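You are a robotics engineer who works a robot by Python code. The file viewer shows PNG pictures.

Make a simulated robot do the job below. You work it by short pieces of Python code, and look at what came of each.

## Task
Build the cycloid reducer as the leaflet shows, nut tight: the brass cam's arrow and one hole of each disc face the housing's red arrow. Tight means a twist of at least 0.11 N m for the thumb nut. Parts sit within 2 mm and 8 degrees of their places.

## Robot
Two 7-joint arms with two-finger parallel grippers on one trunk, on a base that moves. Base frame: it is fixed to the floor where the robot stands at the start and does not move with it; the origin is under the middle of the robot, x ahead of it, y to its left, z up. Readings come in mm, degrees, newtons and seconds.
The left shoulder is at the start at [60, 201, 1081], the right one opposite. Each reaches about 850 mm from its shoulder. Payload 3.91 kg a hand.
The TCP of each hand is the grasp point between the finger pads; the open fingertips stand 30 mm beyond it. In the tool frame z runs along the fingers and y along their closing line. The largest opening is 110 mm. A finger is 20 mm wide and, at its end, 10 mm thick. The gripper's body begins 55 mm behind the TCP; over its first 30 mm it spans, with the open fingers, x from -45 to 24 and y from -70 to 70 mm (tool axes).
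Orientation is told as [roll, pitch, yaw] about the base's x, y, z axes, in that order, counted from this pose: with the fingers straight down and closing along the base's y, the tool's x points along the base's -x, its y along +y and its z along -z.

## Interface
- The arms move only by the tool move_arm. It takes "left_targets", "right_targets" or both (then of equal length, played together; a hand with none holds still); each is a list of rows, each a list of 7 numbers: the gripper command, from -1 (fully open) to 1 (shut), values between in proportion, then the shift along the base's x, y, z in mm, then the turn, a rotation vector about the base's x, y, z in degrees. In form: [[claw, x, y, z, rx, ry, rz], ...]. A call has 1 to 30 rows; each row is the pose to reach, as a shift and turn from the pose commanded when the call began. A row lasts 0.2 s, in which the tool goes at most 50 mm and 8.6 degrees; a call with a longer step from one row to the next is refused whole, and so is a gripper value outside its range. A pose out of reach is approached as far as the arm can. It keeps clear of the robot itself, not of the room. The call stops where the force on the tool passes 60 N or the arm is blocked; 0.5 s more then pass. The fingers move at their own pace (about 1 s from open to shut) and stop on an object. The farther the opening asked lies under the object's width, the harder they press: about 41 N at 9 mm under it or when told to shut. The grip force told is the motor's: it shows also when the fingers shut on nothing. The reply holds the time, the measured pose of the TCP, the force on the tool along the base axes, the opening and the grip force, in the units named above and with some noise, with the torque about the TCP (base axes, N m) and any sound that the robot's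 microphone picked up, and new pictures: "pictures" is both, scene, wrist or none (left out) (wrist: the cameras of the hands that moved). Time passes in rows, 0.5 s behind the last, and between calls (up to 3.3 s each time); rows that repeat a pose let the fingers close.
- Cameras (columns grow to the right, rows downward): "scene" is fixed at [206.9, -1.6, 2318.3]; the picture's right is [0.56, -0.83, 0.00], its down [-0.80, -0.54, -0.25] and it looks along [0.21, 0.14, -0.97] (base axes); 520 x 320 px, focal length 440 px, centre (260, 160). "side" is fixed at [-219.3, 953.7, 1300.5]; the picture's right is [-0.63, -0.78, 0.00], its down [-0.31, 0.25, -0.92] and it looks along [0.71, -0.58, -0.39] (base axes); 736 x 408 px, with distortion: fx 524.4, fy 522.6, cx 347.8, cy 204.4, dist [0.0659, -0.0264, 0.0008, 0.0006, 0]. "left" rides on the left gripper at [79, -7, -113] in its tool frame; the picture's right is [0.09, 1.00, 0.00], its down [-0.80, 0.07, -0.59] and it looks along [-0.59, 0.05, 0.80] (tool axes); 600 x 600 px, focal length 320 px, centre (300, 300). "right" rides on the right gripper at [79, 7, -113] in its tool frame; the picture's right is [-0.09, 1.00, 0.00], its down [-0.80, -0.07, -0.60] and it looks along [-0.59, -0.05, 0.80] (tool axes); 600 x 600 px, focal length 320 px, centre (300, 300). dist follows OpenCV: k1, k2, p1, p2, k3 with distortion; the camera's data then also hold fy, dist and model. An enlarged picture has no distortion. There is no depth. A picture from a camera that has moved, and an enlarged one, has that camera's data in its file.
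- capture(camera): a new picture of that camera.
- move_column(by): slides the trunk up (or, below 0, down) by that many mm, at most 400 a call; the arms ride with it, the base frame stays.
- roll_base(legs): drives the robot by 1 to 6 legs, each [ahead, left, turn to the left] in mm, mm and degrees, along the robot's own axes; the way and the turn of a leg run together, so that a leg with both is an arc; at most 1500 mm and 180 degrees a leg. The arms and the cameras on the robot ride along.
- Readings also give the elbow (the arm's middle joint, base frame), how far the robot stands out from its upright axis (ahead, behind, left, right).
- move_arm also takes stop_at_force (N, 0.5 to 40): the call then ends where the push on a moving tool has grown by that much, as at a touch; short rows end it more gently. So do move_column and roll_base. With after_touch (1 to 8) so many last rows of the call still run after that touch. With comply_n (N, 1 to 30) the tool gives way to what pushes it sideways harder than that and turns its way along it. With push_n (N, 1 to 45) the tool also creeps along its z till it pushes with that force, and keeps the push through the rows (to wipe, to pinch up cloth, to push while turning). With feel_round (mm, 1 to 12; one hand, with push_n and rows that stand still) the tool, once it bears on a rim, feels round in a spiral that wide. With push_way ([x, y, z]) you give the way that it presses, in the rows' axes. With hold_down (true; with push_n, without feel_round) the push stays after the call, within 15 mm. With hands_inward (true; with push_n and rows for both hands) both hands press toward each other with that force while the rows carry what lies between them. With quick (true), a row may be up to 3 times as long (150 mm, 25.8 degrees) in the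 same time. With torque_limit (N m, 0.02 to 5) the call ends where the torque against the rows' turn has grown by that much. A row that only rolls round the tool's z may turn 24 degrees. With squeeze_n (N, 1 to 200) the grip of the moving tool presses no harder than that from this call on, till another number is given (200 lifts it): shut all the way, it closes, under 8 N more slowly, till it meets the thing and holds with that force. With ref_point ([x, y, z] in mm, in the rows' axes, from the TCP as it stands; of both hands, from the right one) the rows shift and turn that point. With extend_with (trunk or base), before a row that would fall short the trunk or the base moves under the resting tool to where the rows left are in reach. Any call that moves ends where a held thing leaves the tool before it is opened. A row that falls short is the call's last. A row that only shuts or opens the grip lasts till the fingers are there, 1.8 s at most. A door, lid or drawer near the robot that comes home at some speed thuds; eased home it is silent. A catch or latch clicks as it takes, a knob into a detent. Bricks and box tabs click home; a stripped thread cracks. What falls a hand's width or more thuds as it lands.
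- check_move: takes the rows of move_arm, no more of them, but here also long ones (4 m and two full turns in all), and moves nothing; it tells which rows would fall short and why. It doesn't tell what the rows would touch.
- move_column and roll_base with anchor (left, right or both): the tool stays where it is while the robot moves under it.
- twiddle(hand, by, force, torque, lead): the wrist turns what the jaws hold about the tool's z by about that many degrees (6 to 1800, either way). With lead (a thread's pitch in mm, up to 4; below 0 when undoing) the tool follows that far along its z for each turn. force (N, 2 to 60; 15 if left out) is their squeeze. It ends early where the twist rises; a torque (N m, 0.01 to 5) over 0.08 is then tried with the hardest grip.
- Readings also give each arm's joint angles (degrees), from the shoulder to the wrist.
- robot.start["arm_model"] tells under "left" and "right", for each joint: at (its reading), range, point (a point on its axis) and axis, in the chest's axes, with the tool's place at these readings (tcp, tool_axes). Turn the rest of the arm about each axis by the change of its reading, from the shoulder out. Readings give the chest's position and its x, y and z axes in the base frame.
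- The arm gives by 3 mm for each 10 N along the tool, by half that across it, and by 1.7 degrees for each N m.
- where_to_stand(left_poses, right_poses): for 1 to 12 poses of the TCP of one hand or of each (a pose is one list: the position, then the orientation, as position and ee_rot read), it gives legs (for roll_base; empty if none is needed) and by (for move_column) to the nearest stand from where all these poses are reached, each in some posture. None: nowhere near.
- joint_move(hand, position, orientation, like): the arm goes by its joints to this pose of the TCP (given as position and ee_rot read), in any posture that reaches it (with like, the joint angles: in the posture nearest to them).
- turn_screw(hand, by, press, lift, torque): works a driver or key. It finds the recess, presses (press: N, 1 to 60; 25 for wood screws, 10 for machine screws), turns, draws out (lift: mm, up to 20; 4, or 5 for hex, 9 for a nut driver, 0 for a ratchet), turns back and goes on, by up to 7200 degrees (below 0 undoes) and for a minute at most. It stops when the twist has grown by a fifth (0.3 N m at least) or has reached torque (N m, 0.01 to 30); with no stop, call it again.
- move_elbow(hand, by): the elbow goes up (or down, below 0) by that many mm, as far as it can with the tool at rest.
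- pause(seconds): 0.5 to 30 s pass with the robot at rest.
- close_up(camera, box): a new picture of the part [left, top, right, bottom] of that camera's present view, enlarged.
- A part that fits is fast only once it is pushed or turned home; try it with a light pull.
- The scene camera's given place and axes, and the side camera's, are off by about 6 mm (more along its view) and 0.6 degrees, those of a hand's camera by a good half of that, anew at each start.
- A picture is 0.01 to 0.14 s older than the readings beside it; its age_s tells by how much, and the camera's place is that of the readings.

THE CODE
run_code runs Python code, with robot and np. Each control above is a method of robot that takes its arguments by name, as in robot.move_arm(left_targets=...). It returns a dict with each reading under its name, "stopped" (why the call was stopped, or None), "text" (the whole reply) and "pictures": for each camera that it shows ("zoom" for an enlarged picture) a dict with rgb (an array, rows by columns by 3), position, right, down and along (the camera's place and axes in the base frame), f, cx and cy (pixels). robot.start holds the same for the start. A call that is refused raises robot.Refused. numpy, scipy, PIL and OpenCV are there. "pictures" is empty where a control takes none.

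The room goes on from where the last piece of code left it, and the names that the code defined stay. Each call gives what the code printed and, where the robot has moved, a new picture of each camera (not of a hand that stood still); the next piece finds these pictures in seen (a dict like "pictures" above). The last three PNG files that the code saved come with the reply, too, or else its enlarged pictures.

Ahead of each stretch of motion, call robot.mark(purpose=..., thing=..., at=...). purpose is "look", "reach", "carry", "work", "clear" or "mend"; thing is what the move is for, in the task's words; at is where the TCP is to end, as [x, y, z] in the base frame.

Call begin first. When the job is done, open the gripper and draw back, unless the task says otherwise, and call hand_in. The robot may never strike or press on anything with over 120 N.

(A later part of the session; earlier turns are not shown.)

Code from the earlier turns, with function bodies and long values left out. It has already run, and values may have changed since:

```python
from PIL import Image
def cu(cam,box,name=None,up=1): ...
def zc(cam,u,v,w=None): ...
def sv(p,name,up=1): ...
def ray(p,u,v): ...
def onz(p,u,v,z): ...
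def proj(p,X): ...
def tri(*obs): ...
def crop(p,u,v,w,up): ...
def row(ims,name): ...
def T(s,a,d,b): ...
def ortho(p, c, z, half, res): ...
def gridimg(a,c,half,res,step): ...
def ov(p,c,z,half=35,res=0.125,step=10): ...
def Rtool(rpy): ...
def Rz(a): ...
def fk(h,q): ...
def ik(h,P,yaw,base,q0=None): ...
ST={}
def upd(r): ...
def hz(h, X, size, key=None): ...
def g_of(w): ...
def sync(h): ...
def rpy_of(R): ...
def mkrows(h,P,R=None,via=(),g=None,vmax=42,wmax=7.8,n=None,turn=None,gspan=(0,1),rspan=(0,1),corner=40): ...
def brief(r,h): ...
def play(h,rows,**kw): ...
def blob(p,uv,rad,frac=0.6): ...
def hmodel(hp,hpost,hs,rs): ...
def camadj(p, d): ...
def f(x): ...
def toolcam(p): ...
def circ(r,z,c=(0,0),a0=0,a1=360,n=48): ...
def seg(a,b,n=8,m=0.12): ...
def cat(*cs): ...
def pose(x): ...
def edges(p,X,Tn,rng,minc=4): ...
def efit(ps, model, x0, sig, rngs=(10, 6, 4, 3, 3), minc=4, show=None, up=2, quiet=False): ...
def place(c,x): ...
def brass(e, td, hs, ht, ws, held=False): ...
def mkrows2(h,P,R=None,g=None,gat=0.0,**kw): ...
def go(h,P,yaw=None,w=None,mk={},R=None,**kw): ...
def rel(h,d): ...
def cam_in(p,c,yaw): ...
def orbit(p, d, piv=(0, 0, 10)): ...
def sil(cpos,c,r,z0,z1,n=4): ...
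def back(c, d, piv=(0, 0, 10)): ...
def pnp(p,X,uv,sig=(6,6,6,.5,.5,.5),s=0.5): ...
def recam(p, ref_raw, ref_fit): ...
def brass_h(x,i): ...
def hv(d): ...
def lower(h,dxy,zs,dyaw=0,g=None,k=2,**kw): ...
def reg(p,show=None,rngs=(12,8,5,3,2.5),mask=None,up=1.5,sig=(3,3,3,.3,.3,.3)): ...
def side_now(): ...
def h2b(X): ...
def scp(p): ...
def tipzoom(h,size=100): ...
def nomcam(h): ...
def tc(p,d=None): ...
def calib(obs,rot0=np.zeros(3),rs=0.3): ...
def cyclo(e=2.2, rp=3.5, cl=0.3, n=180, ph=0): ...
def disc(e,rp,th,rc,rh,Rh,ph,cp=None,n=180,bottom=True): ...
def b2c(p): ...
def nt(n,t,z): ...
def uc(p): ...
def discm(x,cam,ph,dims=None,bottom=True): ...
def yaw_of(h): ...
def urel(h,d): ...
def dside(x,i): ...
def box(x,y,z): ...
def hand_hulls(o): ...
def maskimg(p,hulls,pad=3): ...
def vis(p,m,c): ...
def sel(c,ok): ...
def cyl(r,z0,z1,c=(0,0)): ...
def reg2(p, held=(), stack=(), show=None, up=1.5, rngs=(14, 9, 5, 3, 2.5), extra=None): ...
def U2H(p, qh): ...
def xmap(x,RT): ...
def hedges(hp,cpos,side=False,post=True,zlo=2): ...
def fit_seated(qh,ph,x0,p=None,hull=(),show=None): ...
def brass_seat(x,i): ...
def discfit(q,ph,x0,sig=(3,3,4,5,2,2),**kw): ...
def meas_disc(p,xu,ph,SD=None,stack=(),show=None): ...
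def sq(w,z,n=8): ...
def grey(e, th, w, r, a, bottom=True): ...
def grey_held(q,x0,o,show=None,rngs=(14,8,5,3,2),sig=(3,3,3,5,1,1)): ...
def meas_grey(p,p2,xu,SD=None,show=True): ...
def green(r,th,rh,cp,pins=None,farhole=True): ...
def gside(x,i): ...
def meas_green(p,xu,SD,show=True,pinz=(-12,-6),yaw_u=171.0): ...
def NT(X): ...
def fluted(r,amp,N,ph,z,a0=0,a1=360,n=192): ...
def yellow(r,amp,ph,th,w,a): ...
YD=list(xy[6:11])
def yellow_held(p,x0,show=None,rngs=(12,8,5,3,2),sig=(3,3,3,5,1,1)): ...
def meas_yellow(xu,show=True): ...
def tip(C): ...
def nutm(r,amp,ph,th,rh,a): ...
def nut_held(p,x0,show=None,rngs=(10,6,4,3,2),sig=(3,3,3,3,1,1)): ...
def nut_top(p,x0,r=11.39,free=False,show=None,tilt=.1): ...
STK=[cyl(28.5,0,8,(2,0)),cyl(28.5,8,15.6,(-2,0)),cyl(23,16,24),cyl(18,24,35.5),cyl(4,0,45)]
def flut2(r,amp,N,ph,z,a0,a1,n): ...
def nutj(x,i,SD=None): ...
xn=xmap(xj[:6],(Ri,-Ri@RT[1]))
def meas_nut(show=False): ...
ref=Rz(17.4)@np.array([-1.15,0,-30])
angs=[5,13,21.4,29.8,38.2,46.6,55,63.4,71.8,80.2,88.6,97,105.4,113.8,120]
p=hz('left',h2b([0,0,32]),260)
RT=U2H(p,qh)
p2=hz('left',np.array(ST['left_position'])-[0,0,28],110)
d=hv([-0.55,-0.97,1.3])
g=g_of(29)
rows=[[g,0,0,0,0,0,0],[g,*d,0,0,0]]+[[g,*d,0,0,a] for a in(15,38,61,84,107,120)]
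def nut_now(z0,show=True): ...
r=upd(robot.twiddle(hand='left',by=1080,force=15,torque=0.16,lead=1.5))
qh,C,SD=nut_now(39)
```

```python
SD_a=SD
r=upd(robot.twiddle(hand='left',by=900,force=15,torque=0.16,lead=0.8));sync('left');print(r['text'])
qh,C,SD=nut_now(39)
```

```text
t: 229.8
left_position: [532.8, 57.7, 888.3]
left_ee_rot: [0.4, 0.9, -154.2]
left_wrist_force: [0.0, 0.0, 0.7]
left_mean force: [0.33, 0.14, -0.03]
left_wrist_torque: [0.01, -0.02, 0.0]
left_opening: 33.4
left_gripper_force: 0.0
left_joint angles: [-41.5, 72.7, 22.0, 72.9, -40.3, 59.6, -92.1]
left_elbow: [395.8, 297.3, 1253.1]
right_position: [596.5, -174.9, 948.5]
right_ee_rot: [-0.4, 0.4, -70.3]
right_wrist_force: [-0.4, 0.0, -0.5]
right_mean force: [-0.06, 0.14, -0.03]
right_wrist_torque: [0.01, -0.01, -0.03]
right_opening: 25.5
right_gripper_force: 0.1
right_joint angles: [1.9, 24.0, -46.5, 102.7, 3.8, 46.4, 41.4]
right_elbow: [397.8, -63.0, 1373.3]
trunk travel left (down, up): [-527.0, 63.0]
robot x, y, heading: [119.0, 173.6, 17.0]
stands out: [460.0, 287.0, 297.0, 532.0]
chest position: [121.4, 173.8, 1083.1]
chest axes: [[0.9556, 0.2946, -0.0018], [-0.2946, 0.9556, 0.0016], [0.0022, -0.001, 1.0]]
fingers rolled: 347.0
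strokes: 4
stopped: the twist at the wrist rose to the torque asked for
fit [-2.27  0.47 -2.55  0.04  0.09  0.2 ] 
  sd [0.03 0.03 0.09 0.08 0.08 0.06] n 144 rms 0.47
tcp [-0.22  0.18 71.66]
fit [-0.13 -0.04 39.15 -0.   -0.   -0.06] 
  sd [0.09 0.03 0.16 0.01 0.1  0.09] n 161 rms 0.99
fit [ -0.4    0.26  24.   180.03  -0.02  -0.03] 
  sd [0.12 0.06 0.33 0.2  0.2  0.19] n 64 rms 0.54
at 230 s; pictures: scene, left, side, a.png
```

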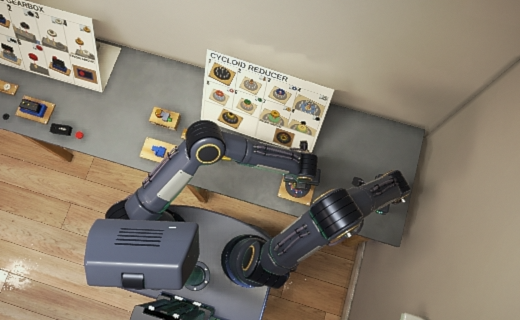

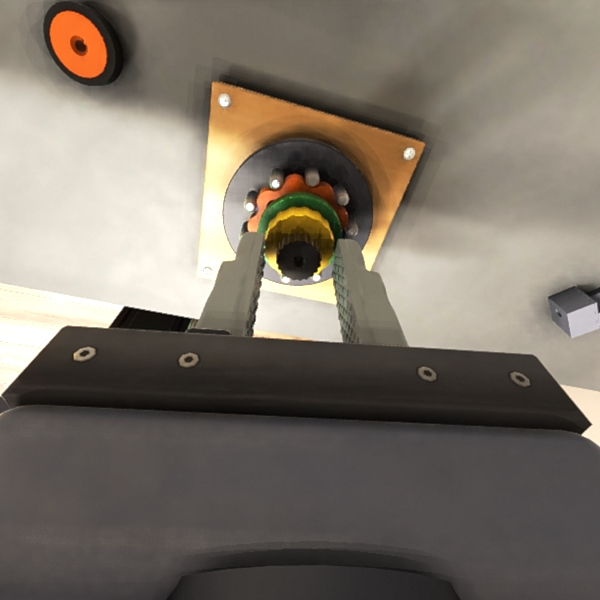

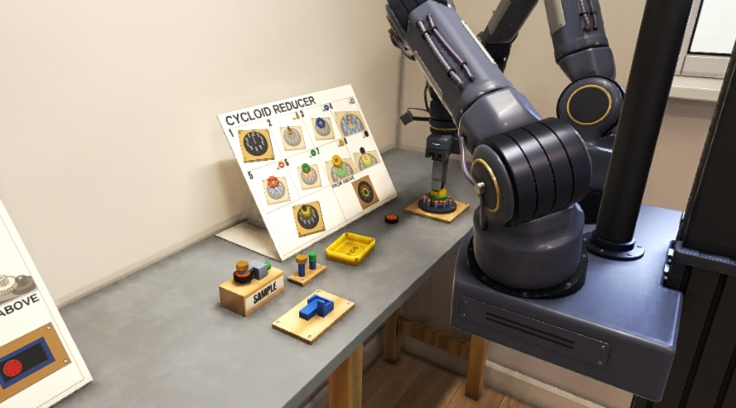

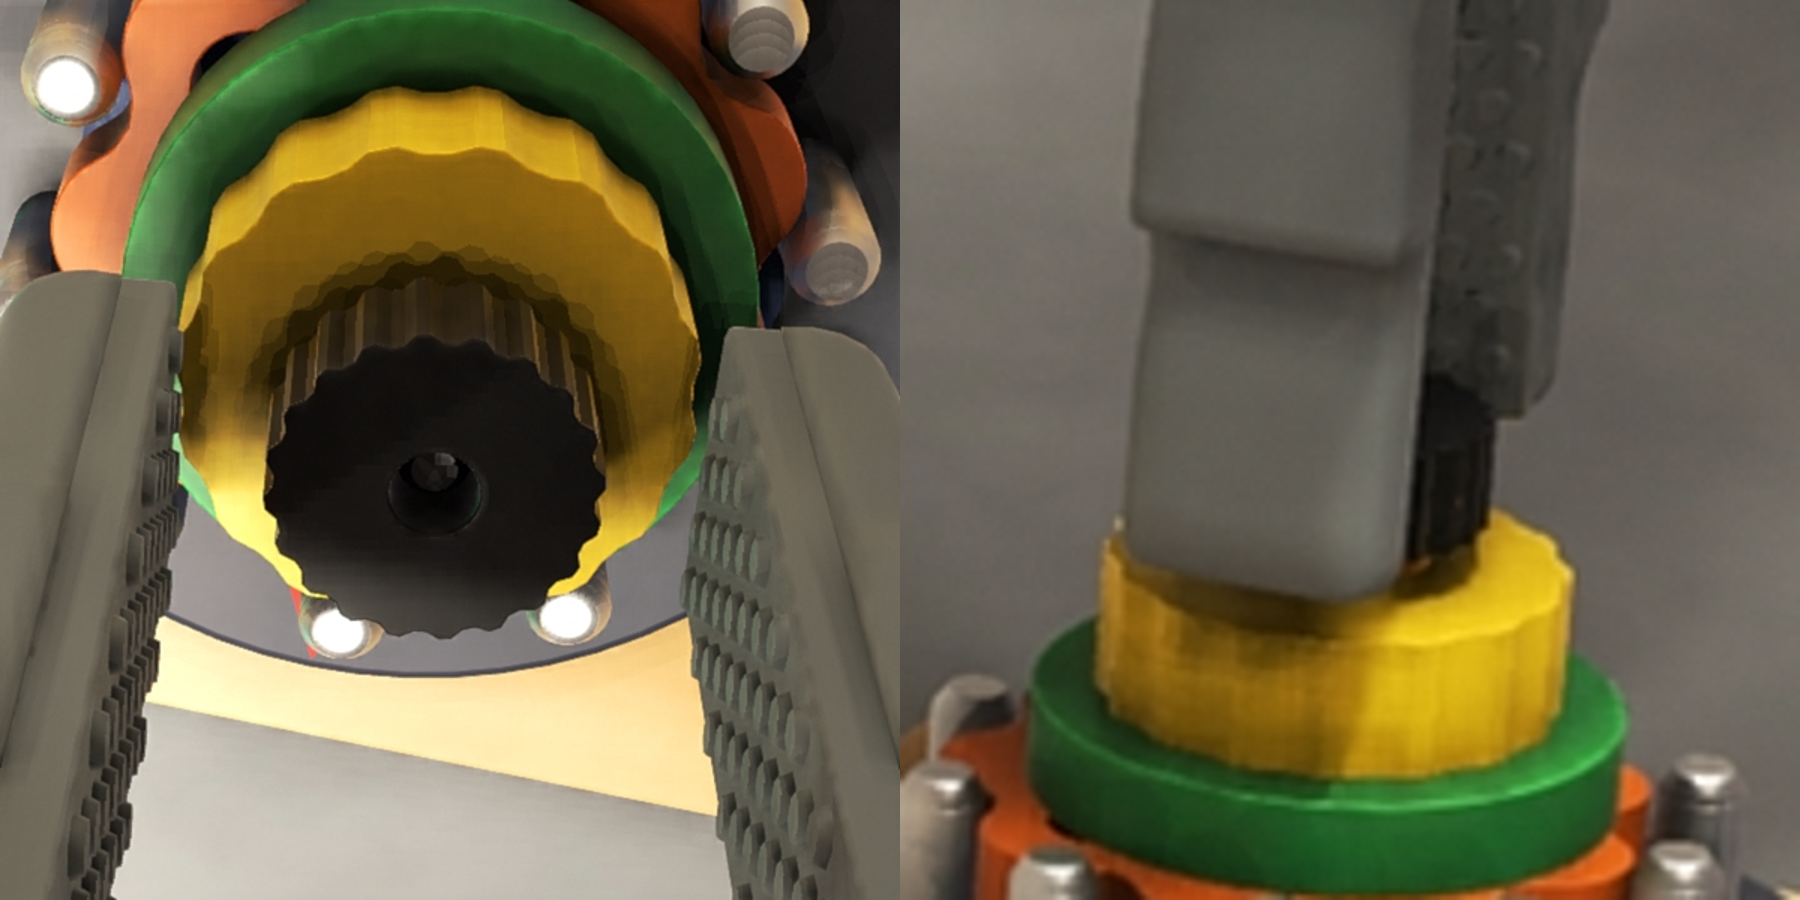

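```python
robot.mark(purpose='clear',thing='thumb nut',at=[float(v) for v in nt(490,130,1000)])
r=go('left',nt(490,130,1000),None,110,mk=dict(via=[rel('left',[0,0,75])],vmax=38,corner=35,gat=0.2))
SD=side_now(); SC=scp(zc('scene',298,184))
row([crop(SD,372,225,300,3),crop(SC,262,160,150,6)],'a.png')
cu('scene',[95,55,405,240],'b.png',2);
```

```text
t 232.5 stopped: None | left [428.3, 266.7, 1001.5] [0.9, 0.9, -154.2] F [0.2, 0.1, 0.2] T [0.02, 0.04, -0.04] open 109.4 gf 0.1
   cmd [ 430.58  267.58 1000.  ] [   0.4    0.9 -154.2] q [-19.4, 31.1, 27.9, 115.1, -34.6, 56.3, -101.6] elbow [261.5, 474.1, 1375.9]
   > left joints allow a turn about the tool's z of: [100.0, -330.0]
at 232 s; pictures: scene, left, side, a.png, b.png
```

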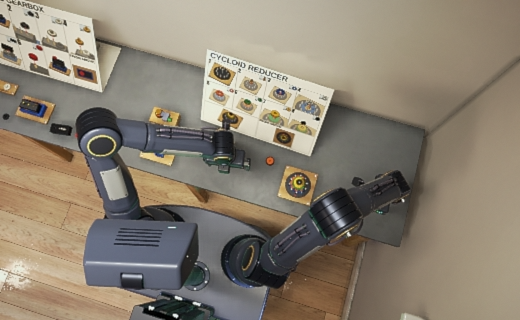

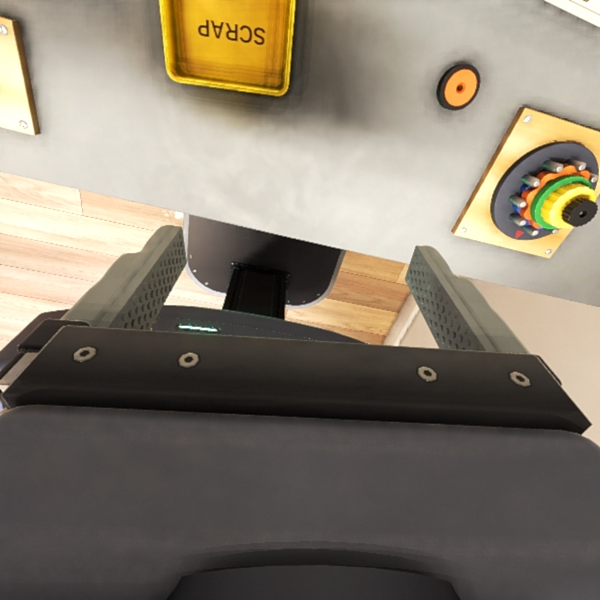

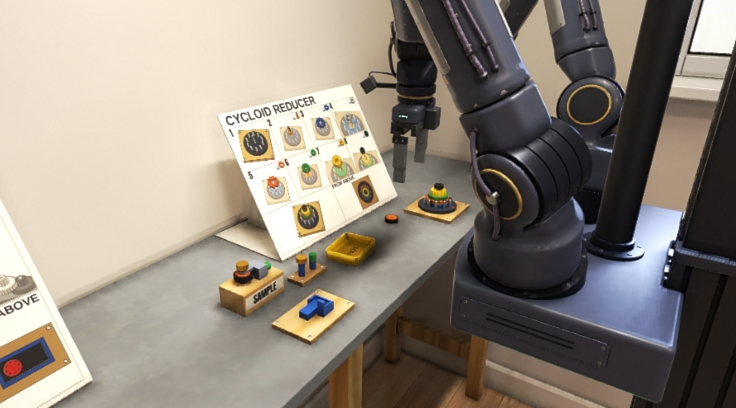

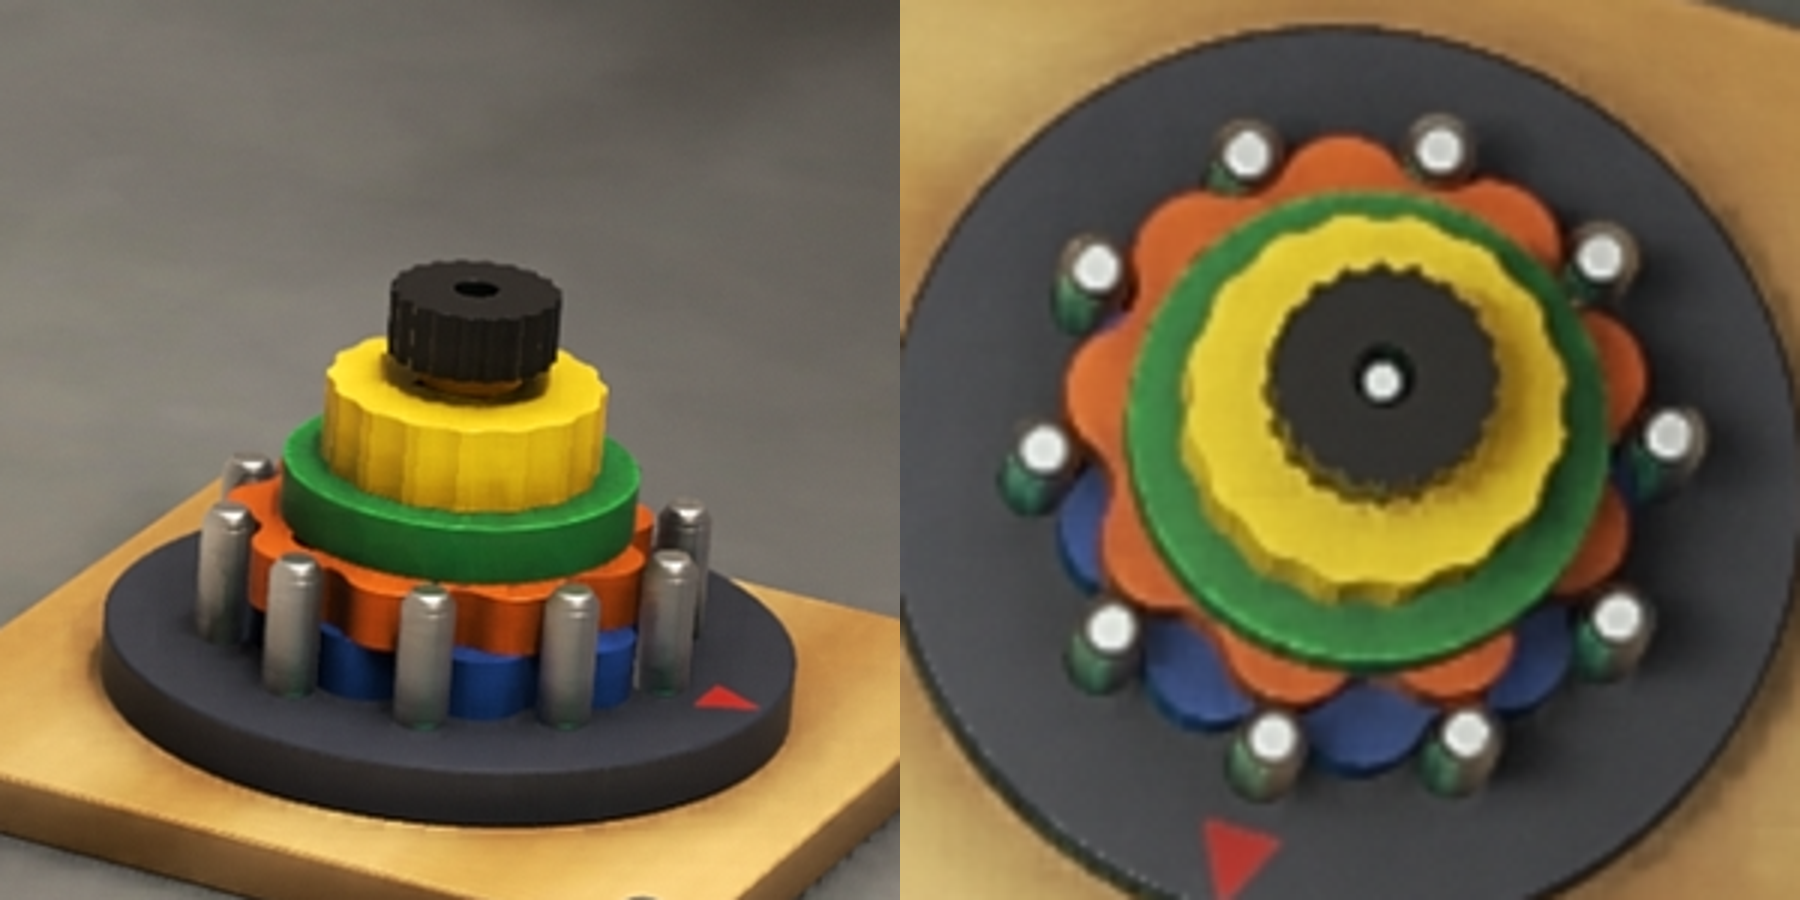

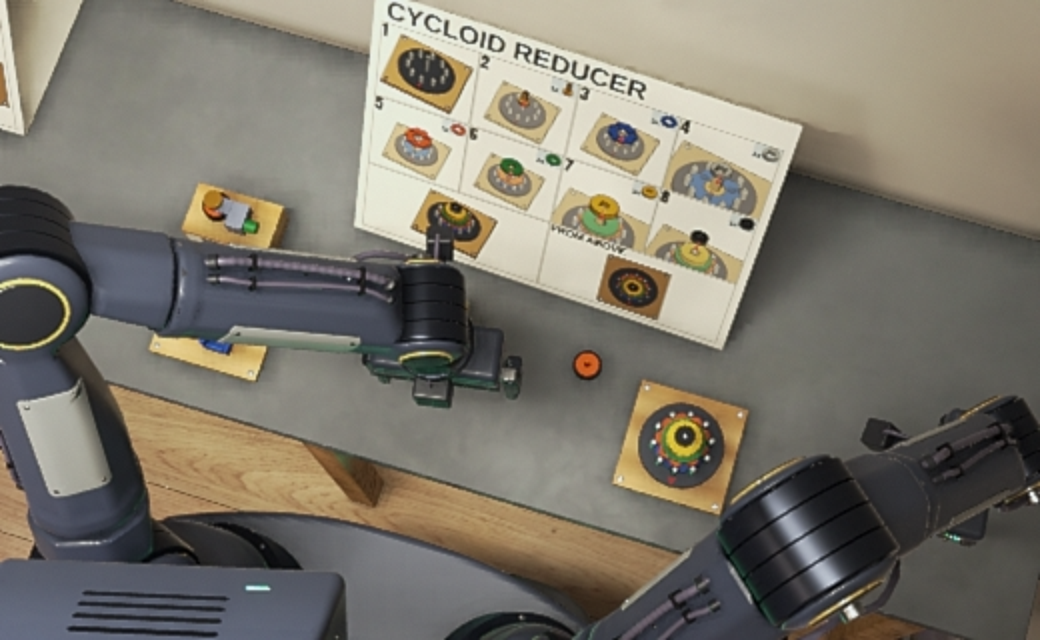

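Request:
hand_in()

```text
Handed in.
```

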